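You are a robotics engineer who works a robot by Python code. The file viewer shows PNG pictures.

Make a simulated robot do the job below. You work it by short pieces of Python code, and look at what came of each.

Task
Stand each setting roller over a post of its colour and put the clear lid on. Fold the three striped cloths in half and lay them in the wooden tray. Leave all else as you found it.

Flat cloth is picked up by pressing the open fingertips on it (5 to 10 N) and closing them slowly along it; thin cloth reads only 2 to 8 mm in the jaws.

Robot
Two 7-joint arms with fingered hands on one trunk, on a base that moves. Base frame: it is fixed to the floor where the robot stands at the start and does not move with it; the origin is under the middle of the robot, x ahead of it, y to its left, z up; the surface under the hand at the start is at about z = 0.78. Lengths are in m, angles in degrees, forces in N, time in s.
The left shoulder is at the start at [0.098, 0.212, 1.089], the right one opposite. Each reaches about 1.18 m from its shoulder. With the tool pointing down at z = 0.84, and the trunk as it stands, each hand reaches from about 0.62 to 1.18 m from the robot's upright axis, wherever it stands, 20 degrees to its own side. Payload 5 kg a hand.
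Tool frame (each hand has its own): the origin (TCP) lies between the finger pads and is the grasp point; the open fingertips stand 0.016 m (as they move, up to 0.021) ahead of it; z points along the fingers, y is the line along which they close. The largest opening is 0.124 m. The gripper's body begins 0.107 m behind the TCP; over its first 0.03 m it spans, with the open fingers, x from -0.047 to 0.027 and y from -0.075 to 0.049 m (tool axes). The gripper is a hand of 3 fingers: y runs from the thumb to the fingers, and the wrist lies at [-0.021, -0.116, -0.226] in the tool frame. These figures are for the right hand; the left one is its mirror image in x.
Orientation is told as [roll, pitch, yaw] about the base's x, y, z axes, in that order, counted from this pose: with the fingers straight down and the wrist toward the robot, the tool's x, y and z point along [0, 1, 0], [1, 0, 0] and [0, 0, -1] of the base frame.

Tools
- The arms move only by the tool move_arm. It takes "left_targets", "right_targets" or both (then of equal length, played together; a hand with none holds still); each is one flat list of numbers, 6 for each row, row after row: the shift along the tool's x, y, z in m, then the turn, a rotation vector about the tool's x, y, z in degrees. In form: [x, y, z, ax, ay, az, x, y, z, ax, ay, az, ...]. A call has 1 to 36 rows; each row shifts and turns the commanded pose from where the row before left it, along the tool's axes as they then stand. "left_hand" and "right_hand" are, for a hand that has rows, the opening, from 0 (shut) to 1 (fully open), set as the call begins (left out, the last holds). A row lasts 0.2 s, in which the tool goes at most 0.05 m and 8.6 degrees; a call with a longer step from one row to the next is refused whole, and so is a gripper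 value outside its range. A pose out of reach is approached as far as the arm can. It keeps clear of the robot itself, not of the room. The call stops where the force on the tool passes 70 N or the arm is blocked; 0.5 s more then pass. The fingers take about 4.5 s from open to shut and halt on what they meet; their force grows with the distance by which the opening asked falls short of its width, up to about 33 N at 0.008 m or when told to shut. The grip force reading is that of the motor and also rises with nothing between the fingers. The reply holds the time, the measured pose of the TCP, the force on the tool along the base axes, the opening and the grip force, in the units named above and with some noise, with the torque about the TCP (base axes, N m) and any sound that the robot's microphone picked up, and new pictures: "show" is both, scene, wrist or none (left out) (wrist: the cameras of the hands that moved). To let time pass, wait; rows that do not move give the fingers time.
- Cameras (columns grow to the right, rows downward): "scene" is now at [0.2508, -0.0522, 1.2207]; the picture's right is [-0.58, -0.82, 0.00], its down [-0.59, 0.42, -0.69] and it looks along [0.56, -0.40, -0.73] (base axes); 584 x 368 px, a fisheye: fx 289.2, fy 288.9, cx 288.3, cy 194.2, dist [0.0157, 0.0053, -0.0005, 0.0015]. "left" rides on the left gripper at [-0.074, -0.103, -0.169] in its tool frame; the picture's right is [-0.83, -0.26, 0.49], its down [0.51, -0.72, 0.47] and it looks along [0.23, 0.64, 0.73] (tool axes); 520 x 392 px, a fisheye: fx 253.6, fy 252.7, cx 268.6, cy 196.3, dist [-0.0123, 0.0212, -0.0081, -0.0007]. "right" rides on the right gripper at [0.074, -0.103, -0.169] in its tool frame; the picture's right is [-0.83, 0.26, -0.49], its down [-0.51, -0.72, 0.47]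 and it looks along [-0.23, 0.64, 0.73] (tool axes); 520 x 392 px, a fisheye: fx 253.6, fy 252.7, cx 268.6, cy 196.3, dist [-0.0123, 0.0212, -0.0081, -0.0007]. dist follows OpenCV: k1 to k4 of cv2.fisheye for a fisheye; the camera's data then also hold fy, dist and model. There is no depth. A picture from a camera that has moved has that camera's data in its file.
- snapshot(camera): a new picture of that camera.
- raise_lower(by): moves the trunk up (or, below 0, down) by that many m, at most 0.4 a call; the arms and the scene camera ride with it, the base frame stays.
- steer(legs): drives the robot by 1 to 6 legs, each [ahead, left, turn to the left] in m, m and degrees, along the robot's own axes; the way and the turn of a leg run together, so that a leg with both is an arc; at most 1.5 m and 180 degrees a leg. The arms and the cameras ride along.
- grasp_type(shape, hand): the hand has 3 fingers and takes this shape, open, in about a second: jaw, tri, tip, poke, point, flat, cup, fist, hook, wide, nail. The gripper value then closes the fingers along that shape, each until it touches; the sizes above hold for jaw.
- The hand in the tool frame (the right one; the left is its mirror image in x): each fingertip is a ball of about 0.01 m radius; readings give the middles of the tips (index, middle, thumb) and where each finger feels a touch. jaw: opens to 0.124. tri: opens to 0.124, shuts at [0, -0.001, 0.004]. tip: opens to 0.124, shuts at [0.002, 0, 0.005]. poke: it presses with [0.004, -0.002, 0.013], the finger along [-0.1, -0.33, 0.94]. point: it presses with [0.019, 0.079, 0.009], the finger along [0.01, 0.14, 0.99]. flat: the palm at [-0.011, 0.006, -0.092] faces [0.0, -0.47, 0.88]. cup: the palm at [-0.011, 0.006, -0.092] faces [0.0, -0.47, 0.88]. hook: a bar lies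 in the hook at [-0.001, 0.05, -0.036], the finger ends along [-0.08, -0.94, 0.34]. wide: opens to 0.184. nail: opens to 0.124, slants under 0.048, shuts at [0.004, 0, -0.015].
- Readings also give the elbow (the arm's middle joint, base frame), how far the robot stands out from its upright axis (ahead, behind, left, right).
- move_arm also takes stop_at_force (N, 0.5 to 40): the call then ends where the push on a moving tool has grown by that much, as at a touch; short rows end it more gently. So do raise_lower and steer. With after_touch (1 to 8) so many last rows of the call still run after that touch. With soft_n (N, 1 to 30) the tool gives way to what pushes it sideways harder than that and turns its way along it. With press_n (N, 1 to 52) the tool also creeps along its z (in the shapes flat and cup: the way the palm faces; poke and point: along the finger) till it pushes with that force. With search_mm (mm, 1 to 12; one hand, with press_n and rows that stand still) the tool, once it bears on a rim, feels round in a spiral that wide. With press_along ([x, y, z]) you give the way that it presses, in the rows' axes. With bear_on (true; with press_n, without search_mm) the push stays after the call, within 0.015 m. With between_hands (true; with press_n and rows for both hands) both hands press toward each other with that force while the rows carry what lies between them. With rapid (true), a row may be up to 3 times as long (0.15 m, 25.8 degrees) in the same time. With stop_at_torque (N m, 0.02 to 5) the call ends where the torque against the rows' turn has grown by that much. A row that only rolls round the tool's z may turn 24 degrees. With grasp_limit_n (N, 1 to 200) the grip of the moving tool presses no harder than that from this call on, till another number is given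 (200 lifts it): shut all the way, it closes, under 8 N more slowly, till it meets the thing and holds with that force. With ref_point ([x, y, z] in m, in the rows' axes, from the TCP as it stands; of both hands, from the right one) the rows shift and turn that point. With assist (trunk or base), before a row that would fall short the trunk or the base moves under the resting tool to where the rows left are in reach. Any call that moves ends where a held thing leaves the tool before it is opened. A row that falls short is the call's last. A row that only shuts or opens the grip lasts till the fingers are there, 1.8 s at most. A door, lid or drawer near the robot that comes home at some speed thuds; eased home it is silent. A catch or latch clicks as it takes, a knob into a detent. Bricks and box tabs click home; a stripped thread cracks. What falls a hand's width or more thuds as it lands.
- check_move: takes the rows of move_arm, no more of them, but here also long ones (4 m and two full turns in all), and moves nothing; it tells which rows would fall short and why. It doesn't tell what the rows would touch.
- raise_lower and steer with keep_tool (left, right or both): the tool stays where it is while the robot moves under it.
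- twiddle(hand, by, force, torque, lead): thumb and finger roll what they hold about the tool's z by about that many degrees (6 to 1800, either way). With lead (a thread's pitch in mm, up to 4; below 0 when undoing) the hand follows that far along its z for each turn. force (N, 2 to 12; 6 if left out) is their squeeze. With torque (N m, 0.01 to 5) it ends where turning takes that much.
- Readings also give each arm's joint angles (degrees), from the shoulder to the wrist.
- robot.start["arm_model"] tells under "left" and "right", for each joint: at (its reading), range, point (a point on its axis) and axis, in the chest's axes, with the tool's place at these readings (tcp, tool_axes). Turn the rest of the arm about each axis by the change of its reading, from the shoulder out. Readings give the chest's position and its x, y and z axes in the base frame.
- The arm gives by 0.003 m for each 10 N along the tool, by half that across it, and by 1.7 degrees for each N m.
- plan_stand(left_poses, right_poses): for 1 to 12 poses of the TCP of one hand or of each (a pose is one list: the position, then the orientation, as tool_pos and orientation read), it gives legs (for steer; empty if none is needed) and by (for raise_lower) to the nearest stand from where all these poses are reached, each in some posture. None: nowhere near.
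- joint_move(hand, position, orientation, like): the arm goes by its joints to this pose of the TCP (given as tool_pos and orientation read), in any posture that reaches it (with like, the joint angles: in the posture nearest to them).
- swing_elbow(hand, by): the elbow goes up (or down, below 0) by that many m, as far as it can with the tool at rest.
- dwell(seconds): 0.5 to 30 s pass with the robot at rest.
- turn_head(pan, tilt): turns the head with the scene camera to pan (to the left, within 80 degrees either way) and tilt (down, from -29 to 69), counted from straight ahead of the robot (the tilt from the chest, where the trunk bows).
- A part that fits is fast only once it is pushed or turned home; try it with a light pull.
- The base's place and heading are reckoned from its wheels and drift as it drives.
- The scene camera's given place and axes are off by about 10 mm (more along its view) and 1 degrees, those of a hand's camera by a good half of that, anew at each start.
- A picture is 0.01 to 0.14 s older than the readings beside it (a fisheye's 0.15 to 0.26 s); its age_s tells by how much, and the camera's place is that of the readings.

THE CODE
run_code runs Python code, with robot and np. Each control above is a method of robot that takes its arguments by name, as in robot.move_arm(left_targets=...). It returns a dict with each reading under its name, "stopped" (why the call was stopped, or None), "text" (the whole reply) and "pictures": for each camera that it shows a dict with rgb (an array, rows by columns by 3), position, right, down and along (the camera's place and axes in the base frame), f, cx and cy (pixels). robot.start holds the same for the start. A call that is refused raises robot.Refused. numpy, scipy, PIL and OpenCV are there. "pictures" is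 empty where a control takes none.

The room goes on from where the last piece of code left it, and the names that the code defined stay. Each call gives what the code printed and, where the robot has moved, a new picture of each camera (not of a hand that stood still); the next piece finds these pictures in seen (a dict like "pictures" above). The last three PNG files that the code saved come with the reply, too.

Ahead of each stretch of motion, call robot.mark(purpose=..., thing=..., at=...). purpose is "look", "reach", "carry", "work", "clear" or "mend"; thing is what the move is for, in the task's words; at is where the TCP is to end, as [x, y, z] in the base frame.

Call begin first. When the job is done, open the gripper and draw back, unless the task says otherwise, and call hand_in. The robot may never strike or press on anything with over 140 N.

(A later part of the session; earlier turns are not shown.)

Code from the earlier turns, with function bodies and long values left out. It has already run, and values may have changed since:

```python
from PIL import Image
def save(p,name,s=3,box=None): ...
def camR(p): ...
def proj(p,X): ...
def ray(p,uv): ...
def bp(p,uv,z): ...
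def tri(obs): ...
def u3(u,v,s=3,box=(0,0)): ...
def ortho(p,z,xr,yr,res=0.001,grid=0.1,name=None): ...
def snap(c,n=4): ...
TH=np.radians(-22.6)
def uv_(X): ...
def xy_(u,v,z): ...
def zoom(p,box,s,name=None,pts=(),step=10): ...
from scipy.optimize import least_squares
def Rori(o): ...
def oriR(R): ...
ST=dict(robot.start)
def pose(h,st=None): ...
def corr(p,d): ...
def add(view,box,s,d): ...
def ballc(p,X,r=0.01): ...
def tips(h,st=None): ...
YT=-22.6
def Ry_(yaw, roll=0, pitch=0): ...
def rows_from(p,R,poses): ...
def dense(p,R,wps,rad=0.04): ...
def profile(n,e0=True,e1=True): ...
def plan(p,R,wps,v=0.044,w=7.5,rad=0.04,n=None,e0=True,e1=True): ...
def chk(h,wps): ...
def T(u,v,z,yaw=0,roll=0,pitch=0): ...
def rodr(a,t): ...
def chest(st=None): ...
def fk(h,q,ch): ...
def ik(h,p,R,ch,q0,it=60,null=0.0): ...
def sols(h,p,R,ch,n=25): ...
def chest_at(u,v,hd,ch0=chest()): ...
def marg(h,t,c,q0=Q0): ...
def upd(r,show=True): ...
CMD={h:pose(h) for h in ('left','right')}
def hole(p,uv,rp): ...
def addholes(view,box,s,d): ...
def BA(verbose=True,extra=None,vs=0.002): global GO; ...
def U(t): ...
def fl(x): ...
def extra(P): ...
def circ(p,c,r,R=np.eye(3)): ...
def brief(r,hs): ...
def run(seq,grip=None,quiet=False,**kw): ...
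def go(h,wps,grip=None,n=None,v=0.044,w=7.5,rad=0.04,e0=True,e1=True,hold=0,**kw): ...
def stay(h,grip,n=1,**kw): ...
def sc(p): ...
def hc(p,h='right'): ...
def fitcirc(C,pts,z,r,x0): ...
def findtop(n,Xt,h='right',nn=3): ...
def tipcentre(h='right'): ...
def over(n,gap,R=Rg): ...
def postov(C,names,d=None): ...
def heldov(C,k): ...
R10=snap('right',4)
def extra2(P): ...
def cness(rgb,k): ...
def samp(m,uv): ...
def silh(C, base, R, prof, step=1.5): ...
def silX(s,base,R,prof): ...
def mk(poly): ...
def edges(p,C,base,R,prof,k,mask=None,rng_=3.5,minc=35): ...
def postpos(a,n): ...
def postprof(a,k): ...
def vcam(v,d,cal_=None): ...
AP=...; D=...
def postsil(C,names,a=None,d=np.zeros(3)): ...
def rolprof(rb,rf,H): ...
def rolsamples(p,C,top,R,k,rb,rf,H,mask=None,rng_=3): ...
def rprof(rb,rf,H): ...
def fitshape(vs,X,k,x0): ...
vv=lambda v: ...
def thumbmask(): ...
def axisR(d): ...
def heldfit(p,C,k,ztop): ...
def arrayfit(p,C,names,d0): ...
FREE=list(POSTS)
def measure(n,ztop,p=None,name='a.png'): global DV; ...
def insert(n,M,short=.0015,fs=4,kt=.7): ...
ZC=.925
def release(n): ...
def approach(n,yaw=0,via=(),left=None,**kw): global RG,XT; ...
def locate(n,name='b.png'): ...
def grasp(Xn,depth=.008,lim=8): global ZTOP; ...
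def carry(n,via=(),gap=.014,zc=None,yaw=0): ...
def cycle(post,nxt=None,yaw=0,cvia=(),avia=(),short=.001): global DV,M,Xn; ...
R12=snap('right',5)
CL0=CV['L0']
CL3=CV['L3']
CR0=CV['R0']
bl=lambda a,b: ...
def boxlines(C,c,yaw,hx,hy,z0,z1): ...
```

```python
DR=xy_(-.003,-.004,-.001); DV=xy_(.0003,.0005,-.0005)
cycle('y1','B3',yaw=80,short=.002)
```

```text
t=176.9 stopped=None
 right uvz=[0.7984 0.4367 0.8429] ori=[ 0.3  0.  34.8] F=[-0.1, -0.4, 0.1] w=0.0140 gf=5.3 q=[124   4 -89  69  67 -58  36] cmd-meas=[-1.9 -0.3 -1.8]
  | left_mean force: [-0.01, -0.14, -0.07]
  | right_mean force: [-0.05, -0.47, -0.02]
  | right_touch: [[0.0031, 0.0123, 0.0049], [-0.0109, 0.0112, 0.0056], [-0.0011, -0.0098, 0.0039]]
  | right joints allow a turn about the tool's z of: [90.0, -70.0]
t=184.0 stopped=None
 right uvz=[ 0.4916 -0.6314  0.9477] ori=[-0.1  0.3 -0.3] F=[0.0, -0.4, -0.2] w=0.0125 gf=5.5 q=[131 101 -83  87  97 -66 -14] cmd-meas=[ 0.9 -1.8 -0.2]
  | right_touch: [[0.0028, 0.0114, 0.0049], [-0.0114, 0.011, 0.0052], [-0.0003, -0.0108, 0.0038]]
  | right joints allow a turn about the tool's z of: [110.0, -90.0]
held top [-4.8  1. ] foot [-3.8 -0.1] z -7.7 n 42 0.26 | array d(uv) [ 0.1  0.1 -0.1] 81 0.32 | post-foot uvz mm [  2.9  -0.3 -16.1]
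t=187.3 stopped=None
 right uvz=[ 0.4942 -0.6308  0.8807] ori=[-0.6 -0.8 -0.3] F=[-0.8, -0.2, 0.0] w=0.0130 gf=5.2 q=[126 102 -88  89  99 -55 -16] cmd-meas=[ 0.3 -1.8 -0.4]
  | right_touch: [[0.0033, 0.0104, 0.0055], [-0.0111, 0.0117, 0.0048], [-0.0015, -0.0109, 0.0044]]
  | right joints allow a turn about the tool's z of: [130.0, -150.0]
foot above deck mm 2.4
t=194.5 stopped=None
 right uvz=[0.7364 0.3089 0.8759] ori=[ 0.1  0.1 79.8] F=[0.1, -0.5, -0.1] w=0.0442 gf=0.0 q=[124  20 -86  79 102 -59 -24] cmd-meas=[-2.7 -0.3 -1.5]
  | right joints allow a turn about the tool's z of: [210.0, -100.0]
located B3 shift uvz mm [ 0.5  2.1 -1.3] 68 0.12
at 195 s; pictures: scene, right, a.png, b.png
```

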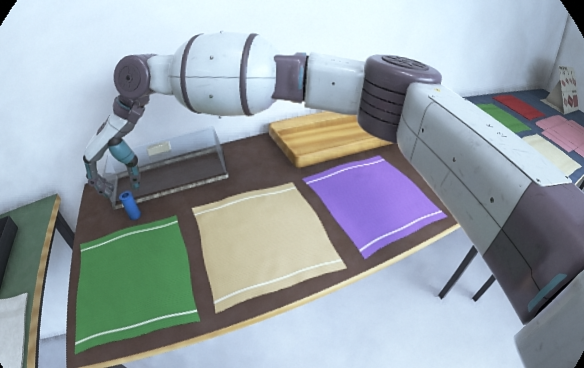

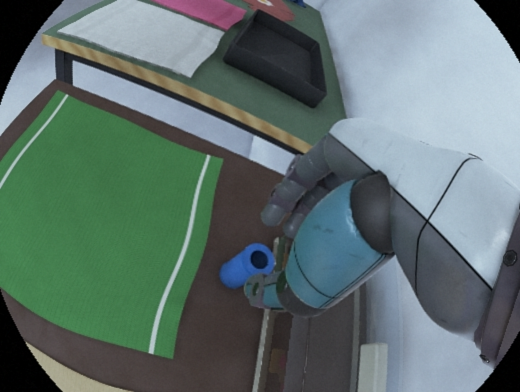

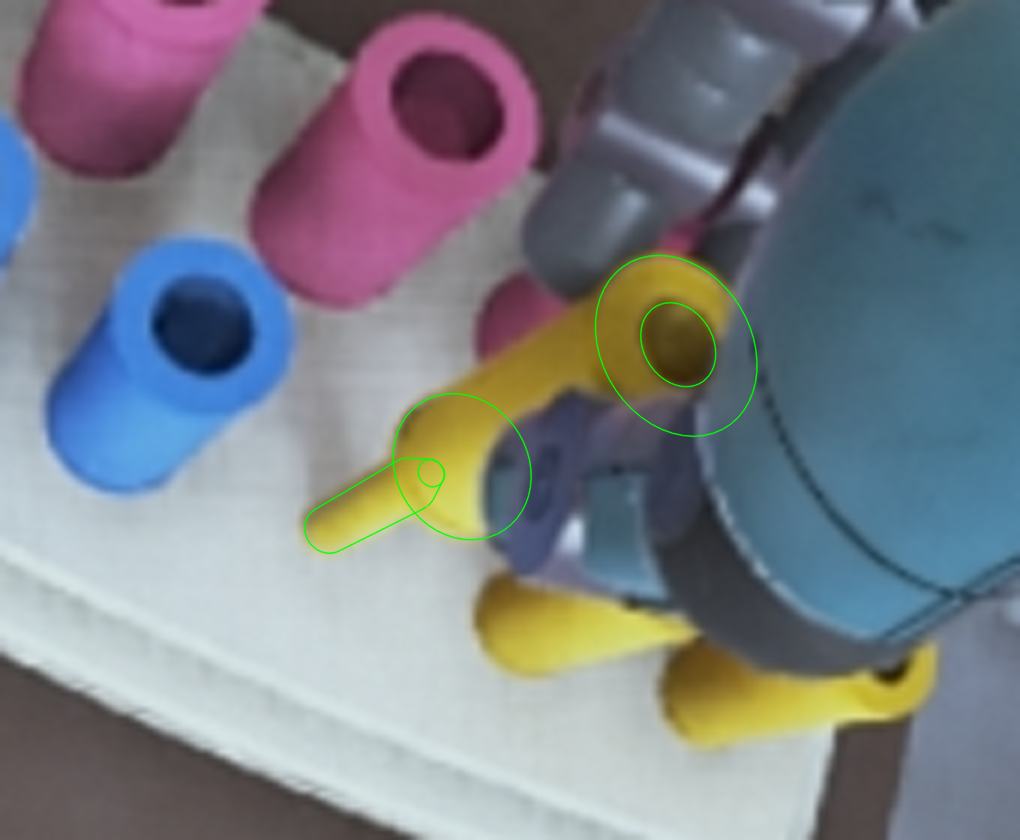

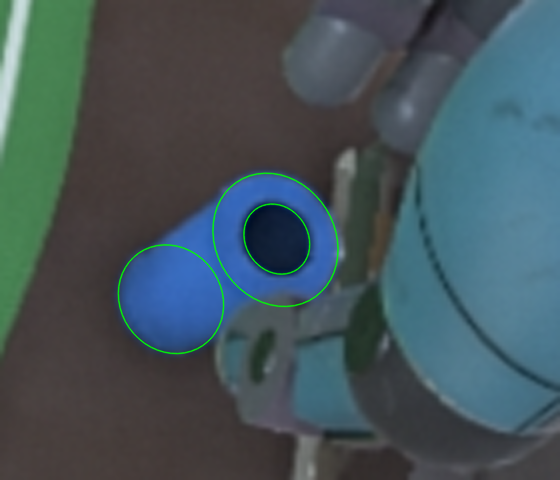

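```python
DV=xy_(0,-.0003,-.0003)
cycle('b1',None,short=.003)
R13=snap('right',4); S13=snap('scene',4)
zoom(S13,(400,60,560,210),8,'b.png');
```

```text
t=197.5 stopped=None
 right uvz=[0.7347 0.3096 0.8404] ori=[ 0.1  0.  79.8] F=[0.0, -0.2, -0.2] w=0.0232 gf=6.3 q=[122  20 -87  80 101 -57 -25] cmd-meas=[-2.8 -0.2 -1.3]
  | left_mean force: [-0.08, -0.09, -0.13]
  | right_mean force: [-0.09, -0.33, -0.09]
  | right_touch: [[0.0048, 0.0143, 0.0042], [-0.0127, 0.0136, 0.0039], [-0.0006, -0.0139, 0.0044]]
  | right joints allow a turn about the tool's z of: [200.0, -130.0]
t=203.7 stopped=None
 right uvz=[ 0.4921 -0.487   0.9478] ori=[ 0.1  0.4 -0.2] F=[-0.1, -0.4, -0.3] w=0.0230 gf=8.3 q=[135 103 -87 108  88 -66   6] cmd-meas=[-0.4 -2.  -1. ]
  | right_touch: [[0.0035, 0.0138, 0.0053], [-0.0123, 0.0138, 0.004], [-0.0009, -0.0134, 0.0039]]
  | right joints allow a turn about the tool's z of: [90.0, -120.0]
held top [-4.3  1.7] foot [-6.   0.1] z -10.6 n 42 0.22 | array d(uv) [-0.  -0.  -0.2] 32 0.22 | post-foot uvz mm [  1.6   0.8 -19. ]
t=207.4 stopped=stopped in row 10 (right hand): the force on the tool changed by as much as was asked; the commanded pose now lies on the row's line, as far along as the tool got
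 right uvz=[ 0.4923 -0.4872  0.8838] ori=[ 0.9 -1.2 -0.6] F=[-3.1, -0.4, 1.1] w=0.0238 gf=8.2 q=[132 105 -93 109  87 -56   6] cmd-meas=[0. 0. 0.]
  | right_touch: [[0.0038, 0.0138, 0.0039], [-0.0123, 0.0131, 0.0044], [0.0002, -0.014, 0.003]]
  | right joints allow a turn about the tool's z of: [110.0, -180.0]
  | stopped in row 10 (right hand): the force on the tool changed by as much as was asked; the commanded pose now lies on the row's line, as far along as the tool got
foot above deck mm 8.2
NOT DOWN
at 208 s; pictures: scene, right, a.png, b.png
```

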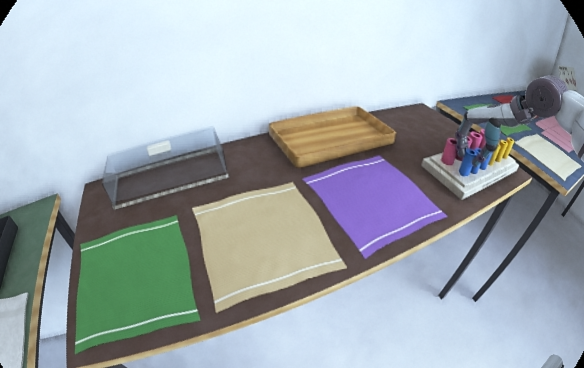

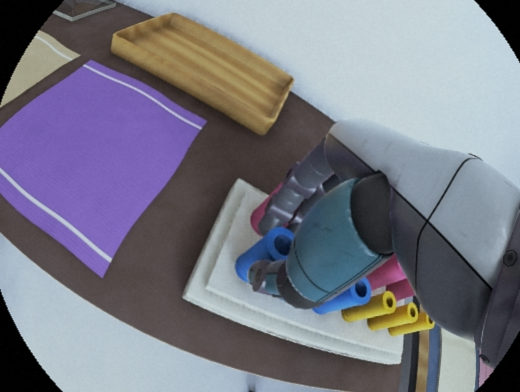

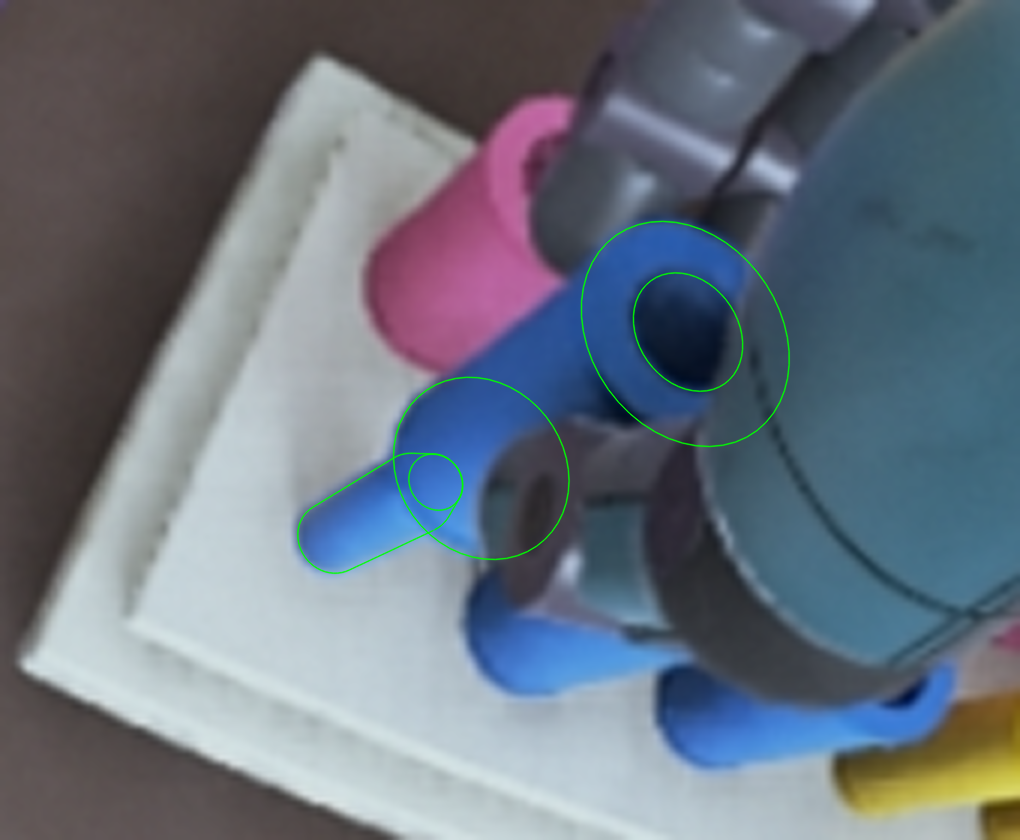

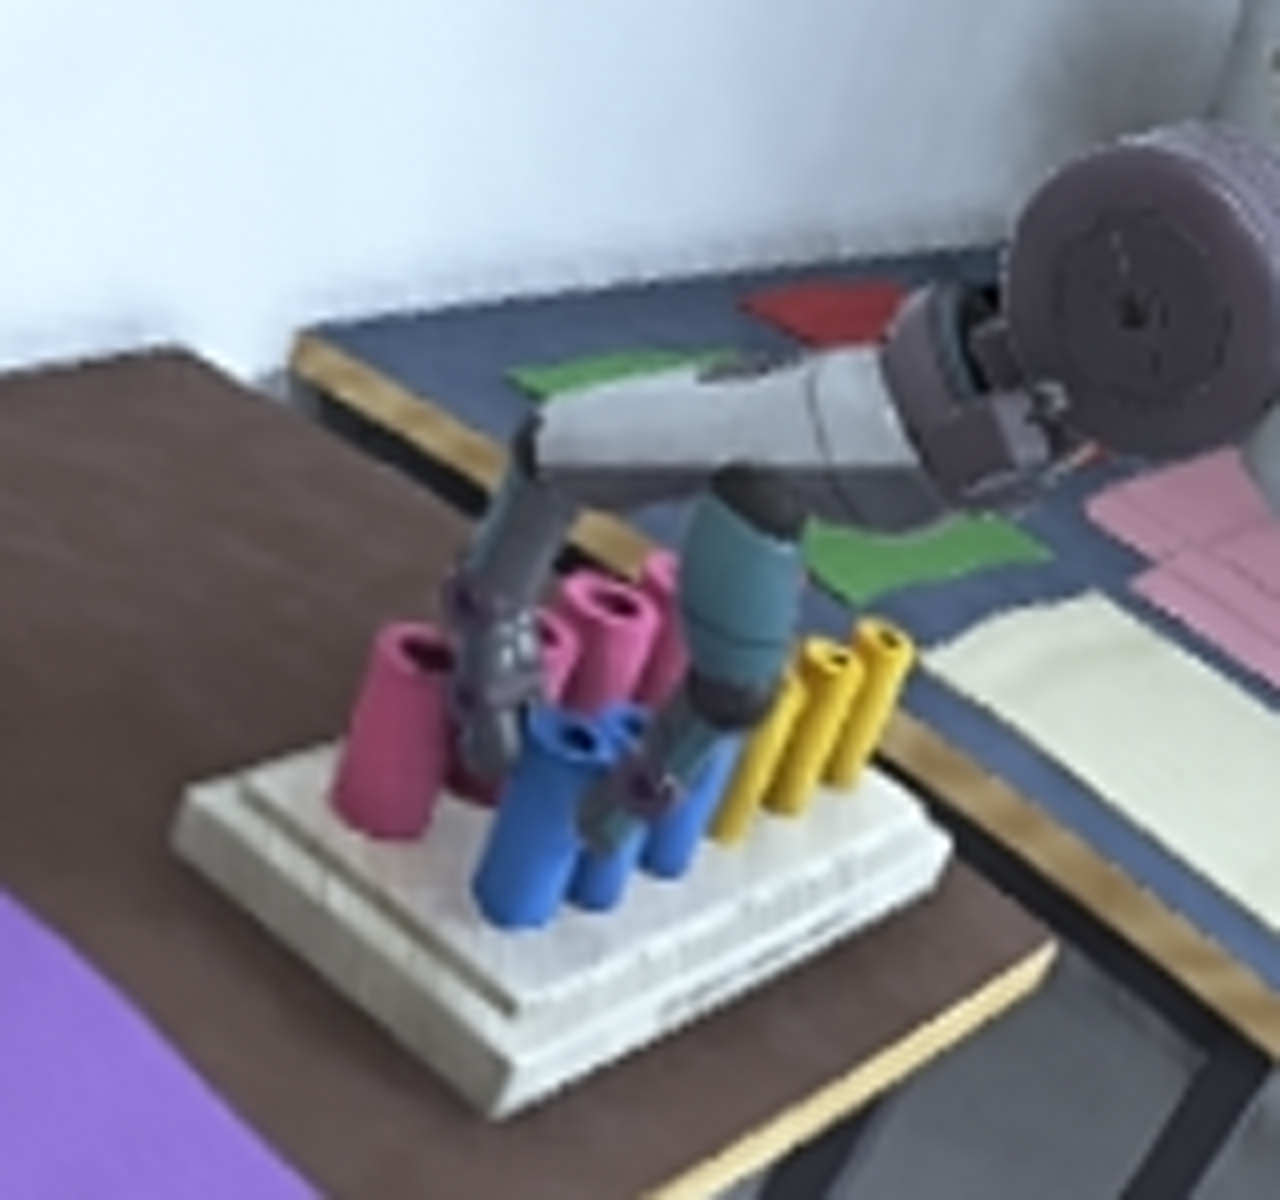

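```python
FREE.remove('b1'); P,R=CMD['right']
robot.mark(purpose='clear',thing='blue setting roller on its post',at=fl(np.r_[P[:2],ZC]))
run({'right':[(P+xy_(-.0025,0,.001),R)]*2},{'right':(ST['right_grip_width']+.007)/.124})
P,R=CMD['right']; ph=xy_(.850,.210,.925); RG=Ry_(YT)
robot.mark(purpose='reach',thing='clear lid handle',at=fl(xy_(.85,.21,.884)))
r=go('right',[(np.r_[P[:2],.945],R,.025),(np.r_[ph[:2],.95],RG,.025),(ph,RG)],grip=.045/.124)
R14=snap('right',6); S14=snap('scene',4); L14=snap('left',6)
save(R14,'a.png',3); zoom(S14,(400,110,540,210),8,'b.png'); zoom(L14,(370,20,520,170),8,'c.png');
```

```text
t=209.0 stopped=None
 right uvz=[ 0.4905 -0.4865  0.8842] ori=[ 0.9 -1.  -0.4] F=[-1.7, -0.4, 0.1] w=0.0267 gf=0.0 q=[132 105 -92 110  87 -56   6] cmd-meas=[-0.9 -0.3  0.6]
  | right_touch: [-, [-0.0138, 0.0495, -0.0022], -]
  | right joints allow a turn about the tool's z of: [110.0, -180.0]
t=214.6 stopped=None
 right uvz=[0.8463 0.2119 0.9257] ori=[ 0.2 -0.1  0.3] F=[0.0, -0.6, -0.1] w=0.0457 gf=0.1 q=[130  21 -90  80  61 -74  63] cmd-meas=[ 2.7 -3.2 -0.7]
  | right joints allow a turn about the tool's z of: [100.0, -120.0]
at 215 s; pictures: scene, right, a.png, b.png, c.png
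```

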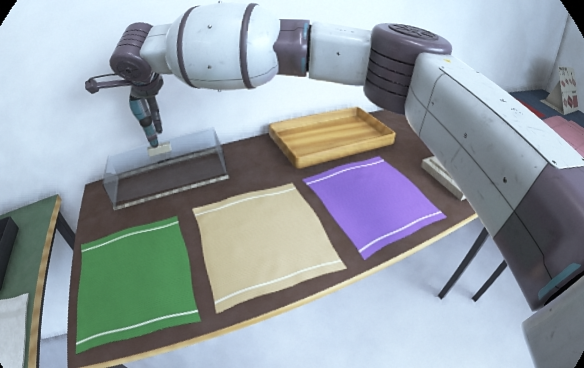

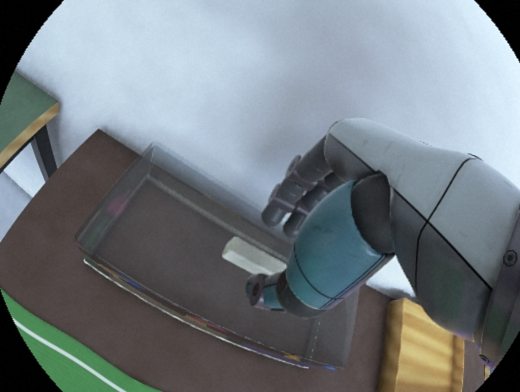

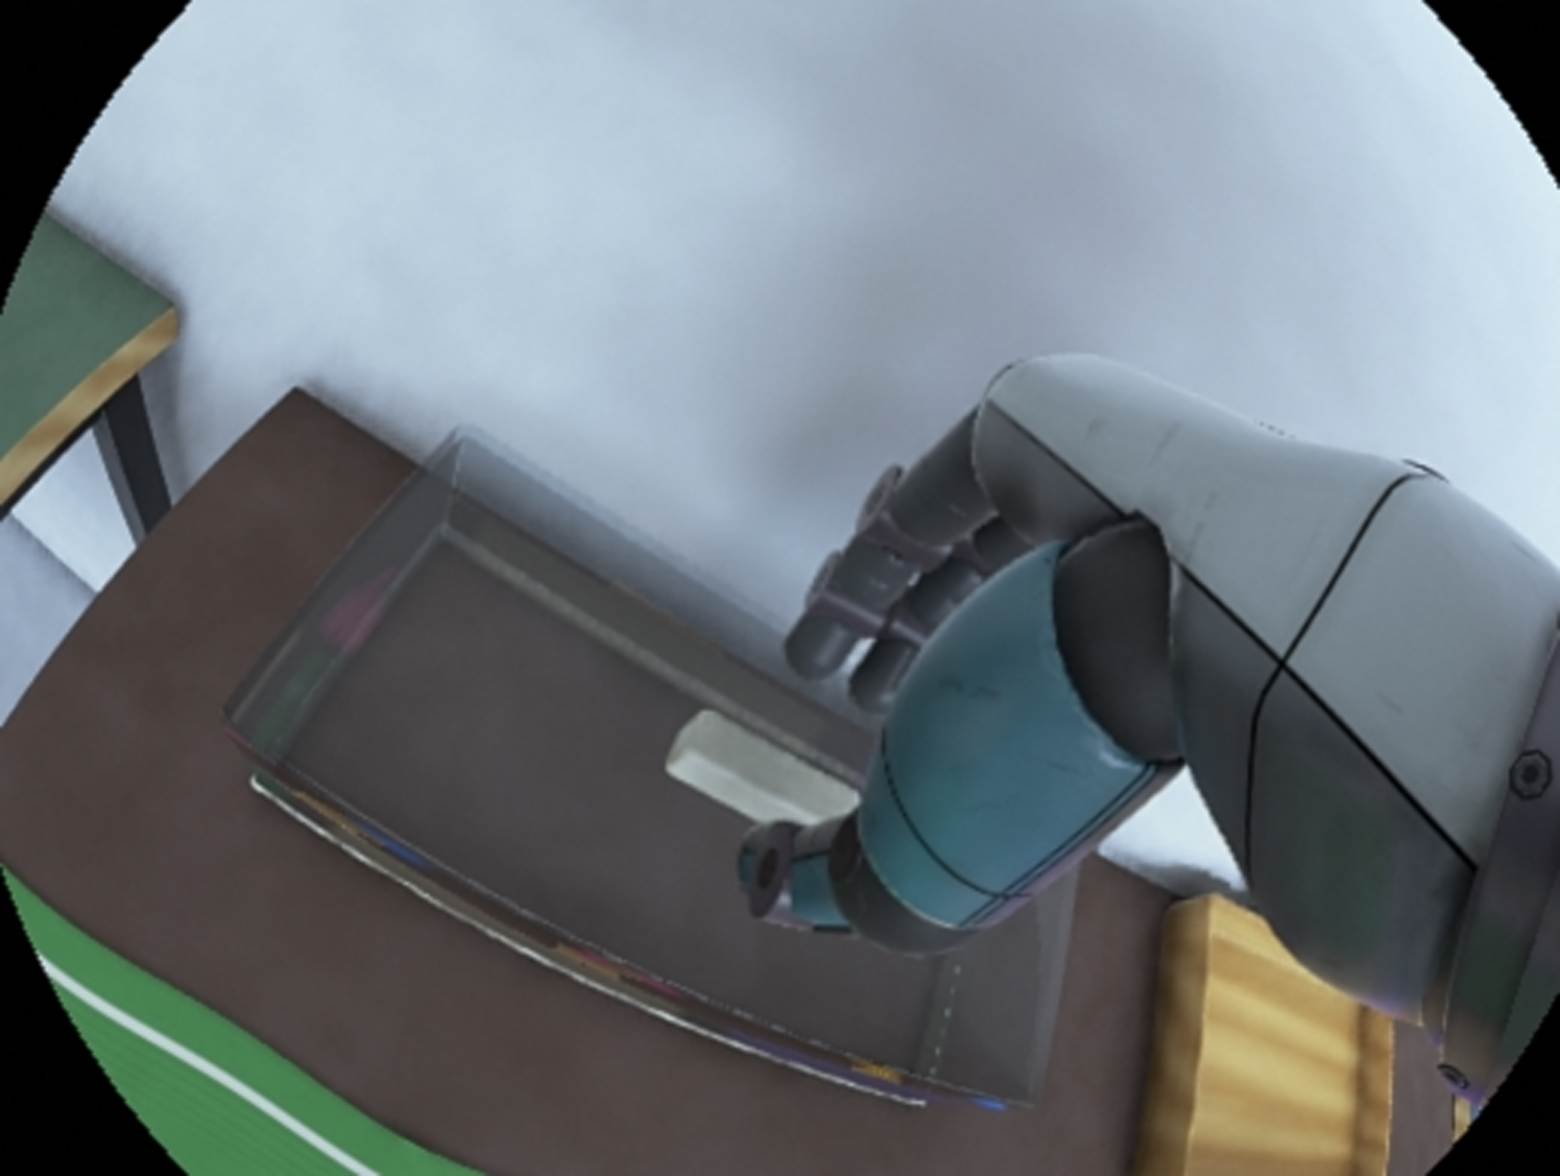

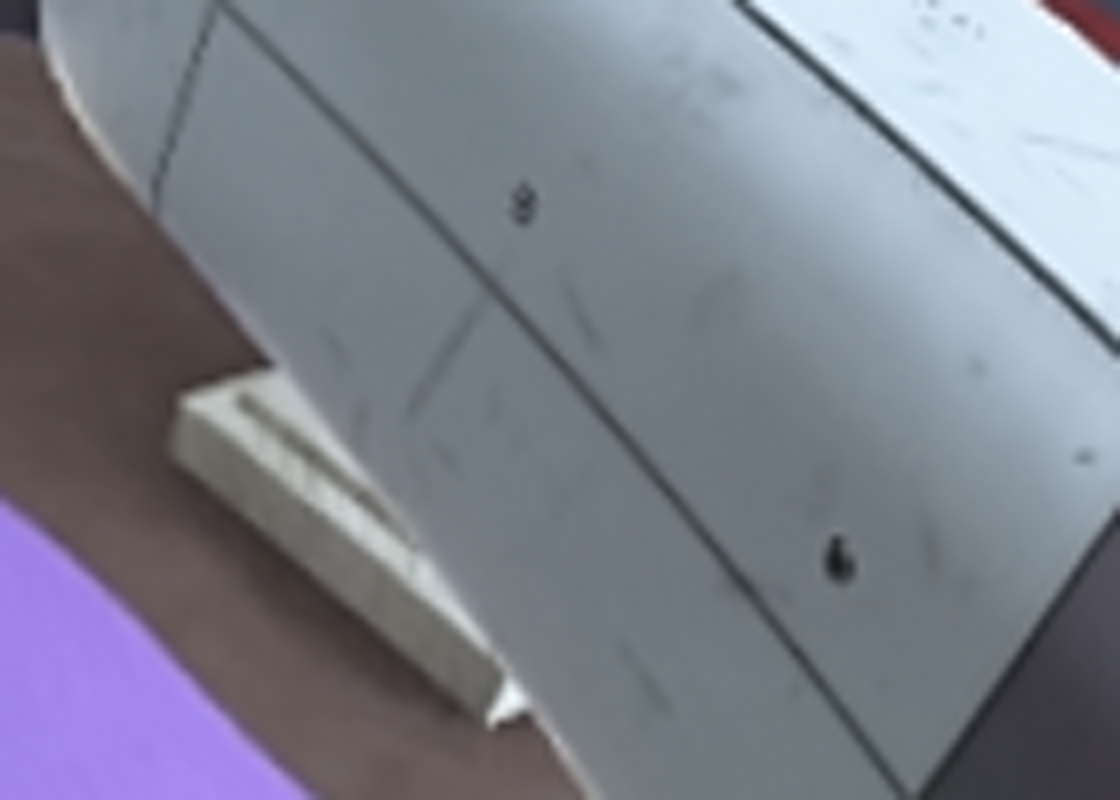

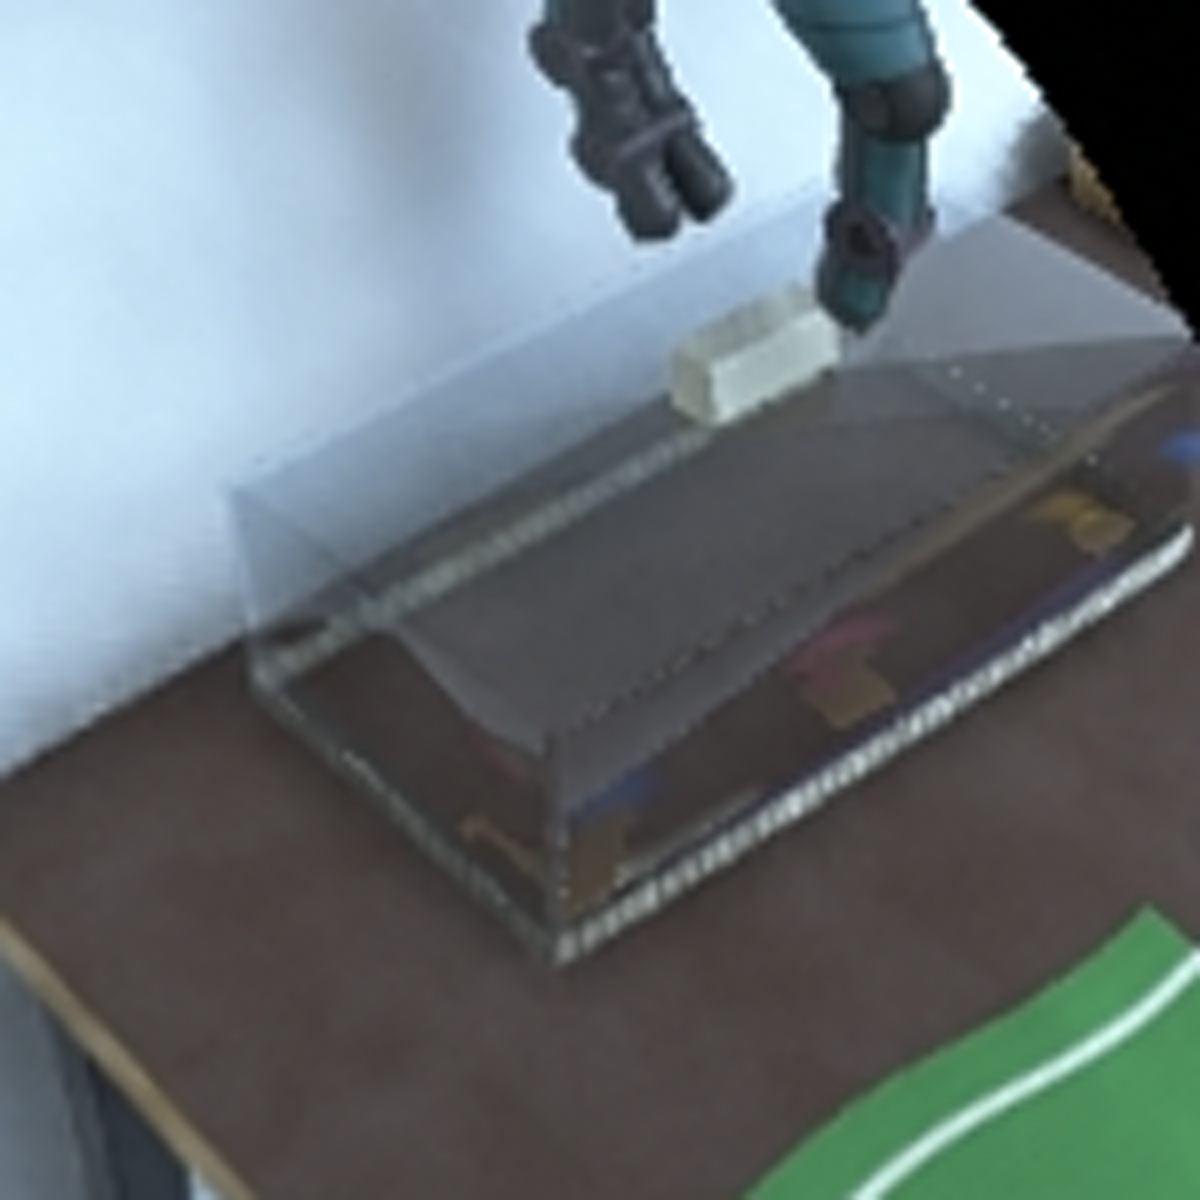

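```python
def enh(im,g=.6): return (255*(np.clip((im.astype(float)-20)/200,0,1))**g).astype(np.uint8)
C14=hc(R14)
ims=[enh(zoom(R14,b,12)) for b in [(60,220,110,275),(130,130,180,185),(295,335,355,390)]]
Image.fromarray(np.hstack(ims)).save('a.png')
zoom(R14,(210,220,300,290),12,'b.png');
```

```text
at 215 s; pictures: a.png, b.png
```

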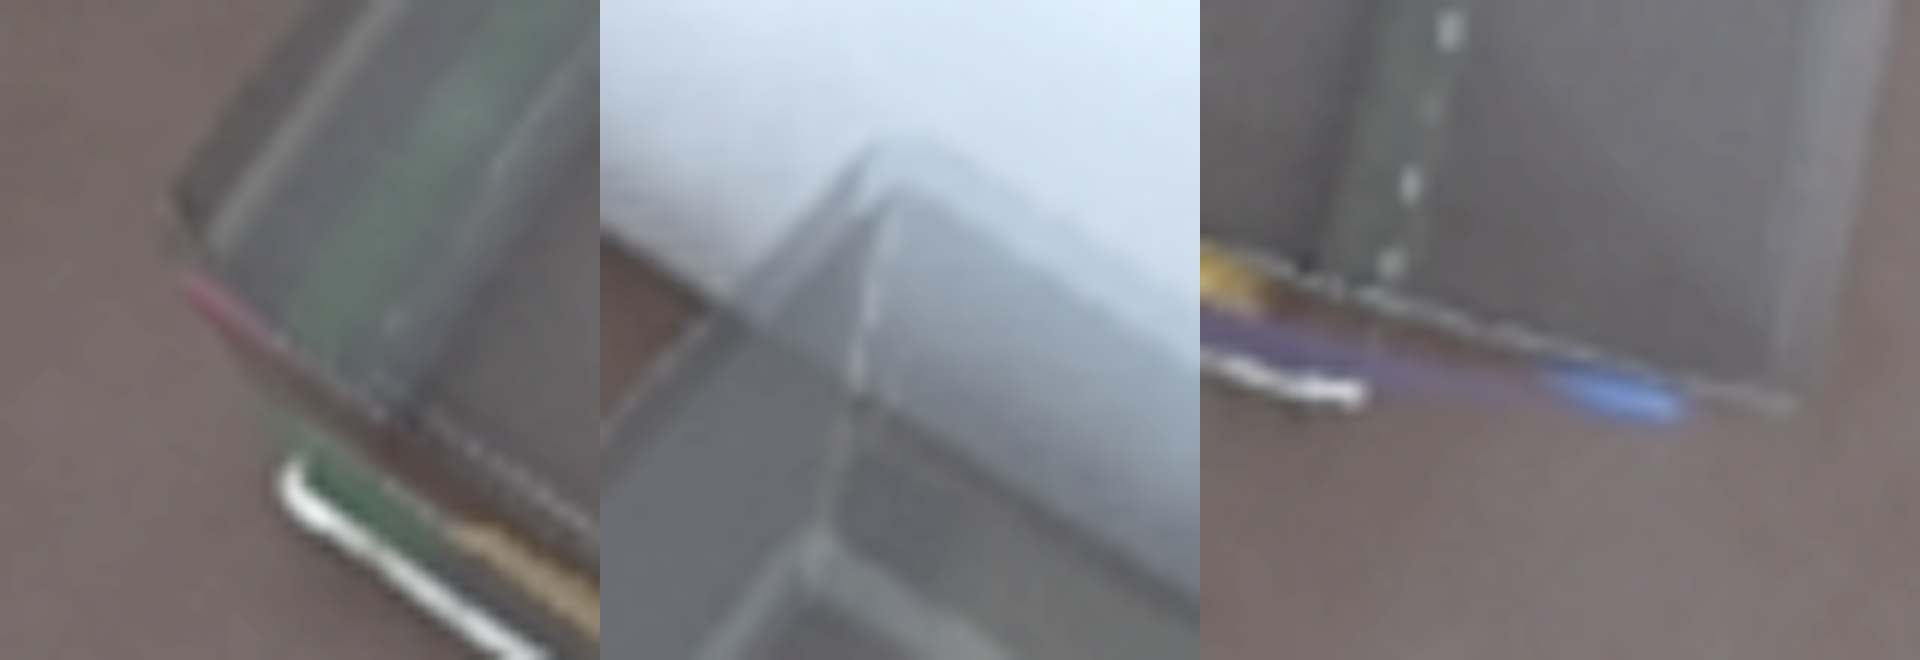

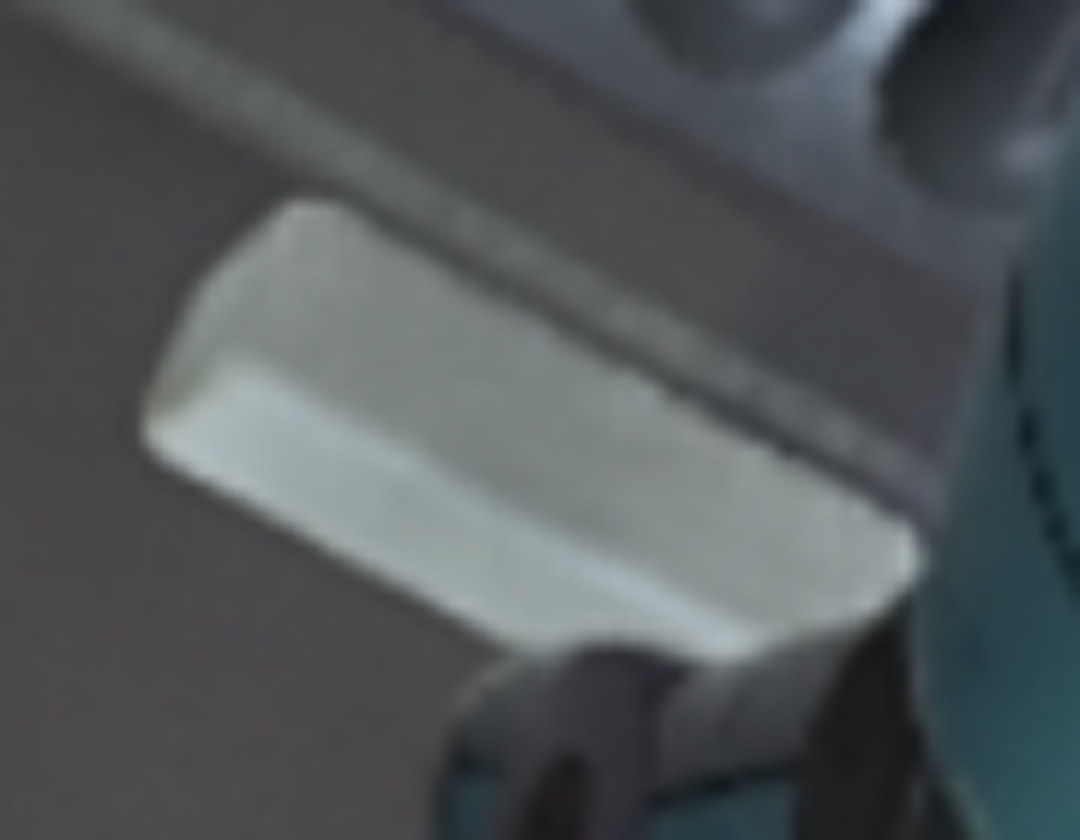

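```python
LV={'R14':C14,'L14':hc(L14,'left'),'R12':hc(R12),'L0':CL0,'L3':CL3,'R0':CR0}
LO=[]
def ladd(v,box,s,d):
    for n,(a,b) in d.items(): LO.append((v,n,u3(a,b,s,box)))
ladd('R14',(60,220),12,dict(lTFL=(170,195),lBFL=(277,495))); ladd('R14',(130,130),12,dict(lTBL=(290,122))); ladd('R14',(295,335),12,dict(lTFR=(612,412),lBFR=(166,402)))
ladd('R14',(210,220),12,dict(hTBL=(308,180),hTFL=(228,365),hBFL=(135,437),hTBR=(935,540)))
ladd('L14',(370,20),8,dict(lTBL=(228,487),lBFL=(560,968),lTFL=(545,735),lBBL=(250,685),hTBL=(668,352),hTFL=(712,368),hBFL=(716,428),hBBL=(671,405),hBFR=(840,368)))
ladd('R12',(40,0),5,dict(lTBL=(556,52),lTBR=(1305,658),lBFR=(840,1152),lBFL=(140,368),hTBL=(660,199),hTFL=(608,213),hBFL=(587,283),hBFR=(745,416),hTBR=(820,326),hTFR=(768,345)))
ladd('L0',(220,150),5,dict(lBFL=(560,673),lBFR=(1457,546),lTBR=(1400,42),lTBL=(501,218),hTBL=(898,272),hTBR=(1105,238),hBFL=(915,364),hBFR=(1108,329)))
ladd('L3',(0,0),3,dict(lBFR=(1243,733),lTBR=(1108,478),lTFR=(1240,672),hTBL=(838,706),hTBR=(944,655)))
ladd('R0',(30,0),7,dict(lBFL=(318,268),lBBR=(1006,634),lTBR=(1058,430),lTBL=(668,43)))
def lidpt(x,n):
    su=1 if n[2]=='B' else -1; sv=1 if n[3]=='L' else -1
    if n[0]=='l': a,b,z=x[3],x[4],(x[5] if n[1]=='T' else x[6])
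    else: a,b,z=x[7],x[8],(x[9] if n[1]=='T' else x[5])
    return xy_(x[0],x[1],z)+rodr([0,0,1],TH+x[2])@[su*a,sv*b,0]
vs=list(LV)[1:]
def f(x):
    d={v:x[10+3*i:13+3*i] for i,v in enumerate(vs)}; d['R14']=np.zeros(3)
    return np.concatenate([(proj(LV[v],lidpt(x,n)+d[v])-uv)/.5 for v,n,uv in LO]+[x[10:]/.003])
s_=least_squares(f,np.r_[.848,.21,0,.069,.155,.866,.783,.009,.03,.887,np.zeros(3*len(vs))],loss='soft_l1',x_scale=.01); LX=s_.x[:10]
print(LX.round(4),np.degrees(LX[2]).round(2),(s_.x[10:]*1e3).round(1)); print([(v,n,e.round(1)) for (v,n,_),e in zip(LO,s_.fun[:2*len(LO)].reshape(-1,2)*.5) if np.abs(e).max()>.9])
zoom(R14,(60,130,370,390),5,'a.png',boxlines(C14,LX[:2],LX[2],LX[3],LX[4],LX[6],LX[5])+boxlines(C14,LX[:2],LX[2],LX[7],LX[8],LX[5],LX[9]));
zd=AP[2]-AP[7]; C=vcam('R10',D['R10'])
for n,q in dict(dFL=(322,92),dNL=(12,577),dNR=(1243,1118)).items(): print(n,uv_(bp(C,u3(*q,6,(120,160)),zd)).round(4))
zoom(R10,(95,155,365,375),6,'b.png',boxlines(C,AP[:2],AP[3],.066,.151,zd-.012,zd));
```

```text
[ 0.8517  0.2066 -0.0196  0.0694  0.1554  0.8679  0.7885  0.0081  0.0295
  0.8899] -1.12 [-2.1  2.2 -5.2  1.   1.2  0.6 -3.8  1.4 -0.9 -2.1  1.1 -3.4 -5.   2.4
 -3.1]
[('R14', 'lTFL', array([-1.7,  1.3])), ('R14', 'lBFL', array([ 3.2, -0.8])), ('R14', 'lBFR', array([-3.2, -1.6])), ('L14', 'lTBL', array([-1.3, -0.7])), ('L14', 'lBFL', array([-1.3, -1.4])), ('L14', 'hTBL', array([ 0.3, -1. ])), ('R12', 'lTBR', array([0.8, 1. ])), ('R12', 'lBFR', array([ 0.3, -2.3])), ('R12', 'lBFL', array([1.7, 0.3])), ('R12', 'hBFR', array([-1.4,  0.9])), ('L0', 'lTBR', array([ 0.4, -1.6])), ('L0', 'lTBL', array([-0.7, -2.4])), ('L0', 'hTBL', array([0.4, 1.3])), ('L3', 'lBFR', array([-0.5, -1.8])), ('L3', 'lTFR', array([1.1, 0.1])), ('L3', 'hTBR', array([-1.2, -0. ])), ('R0', 'lBBR',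 array([-1.6, -0.4]))]
dFL [ 0.5903 -0.4619  0.8219]
dNL [ 0.4588 -0.4632  0.8219]
dNR [ 0.4611 -0.7607  0.8219]
at 215 s; pictures: a.png, b.png
```

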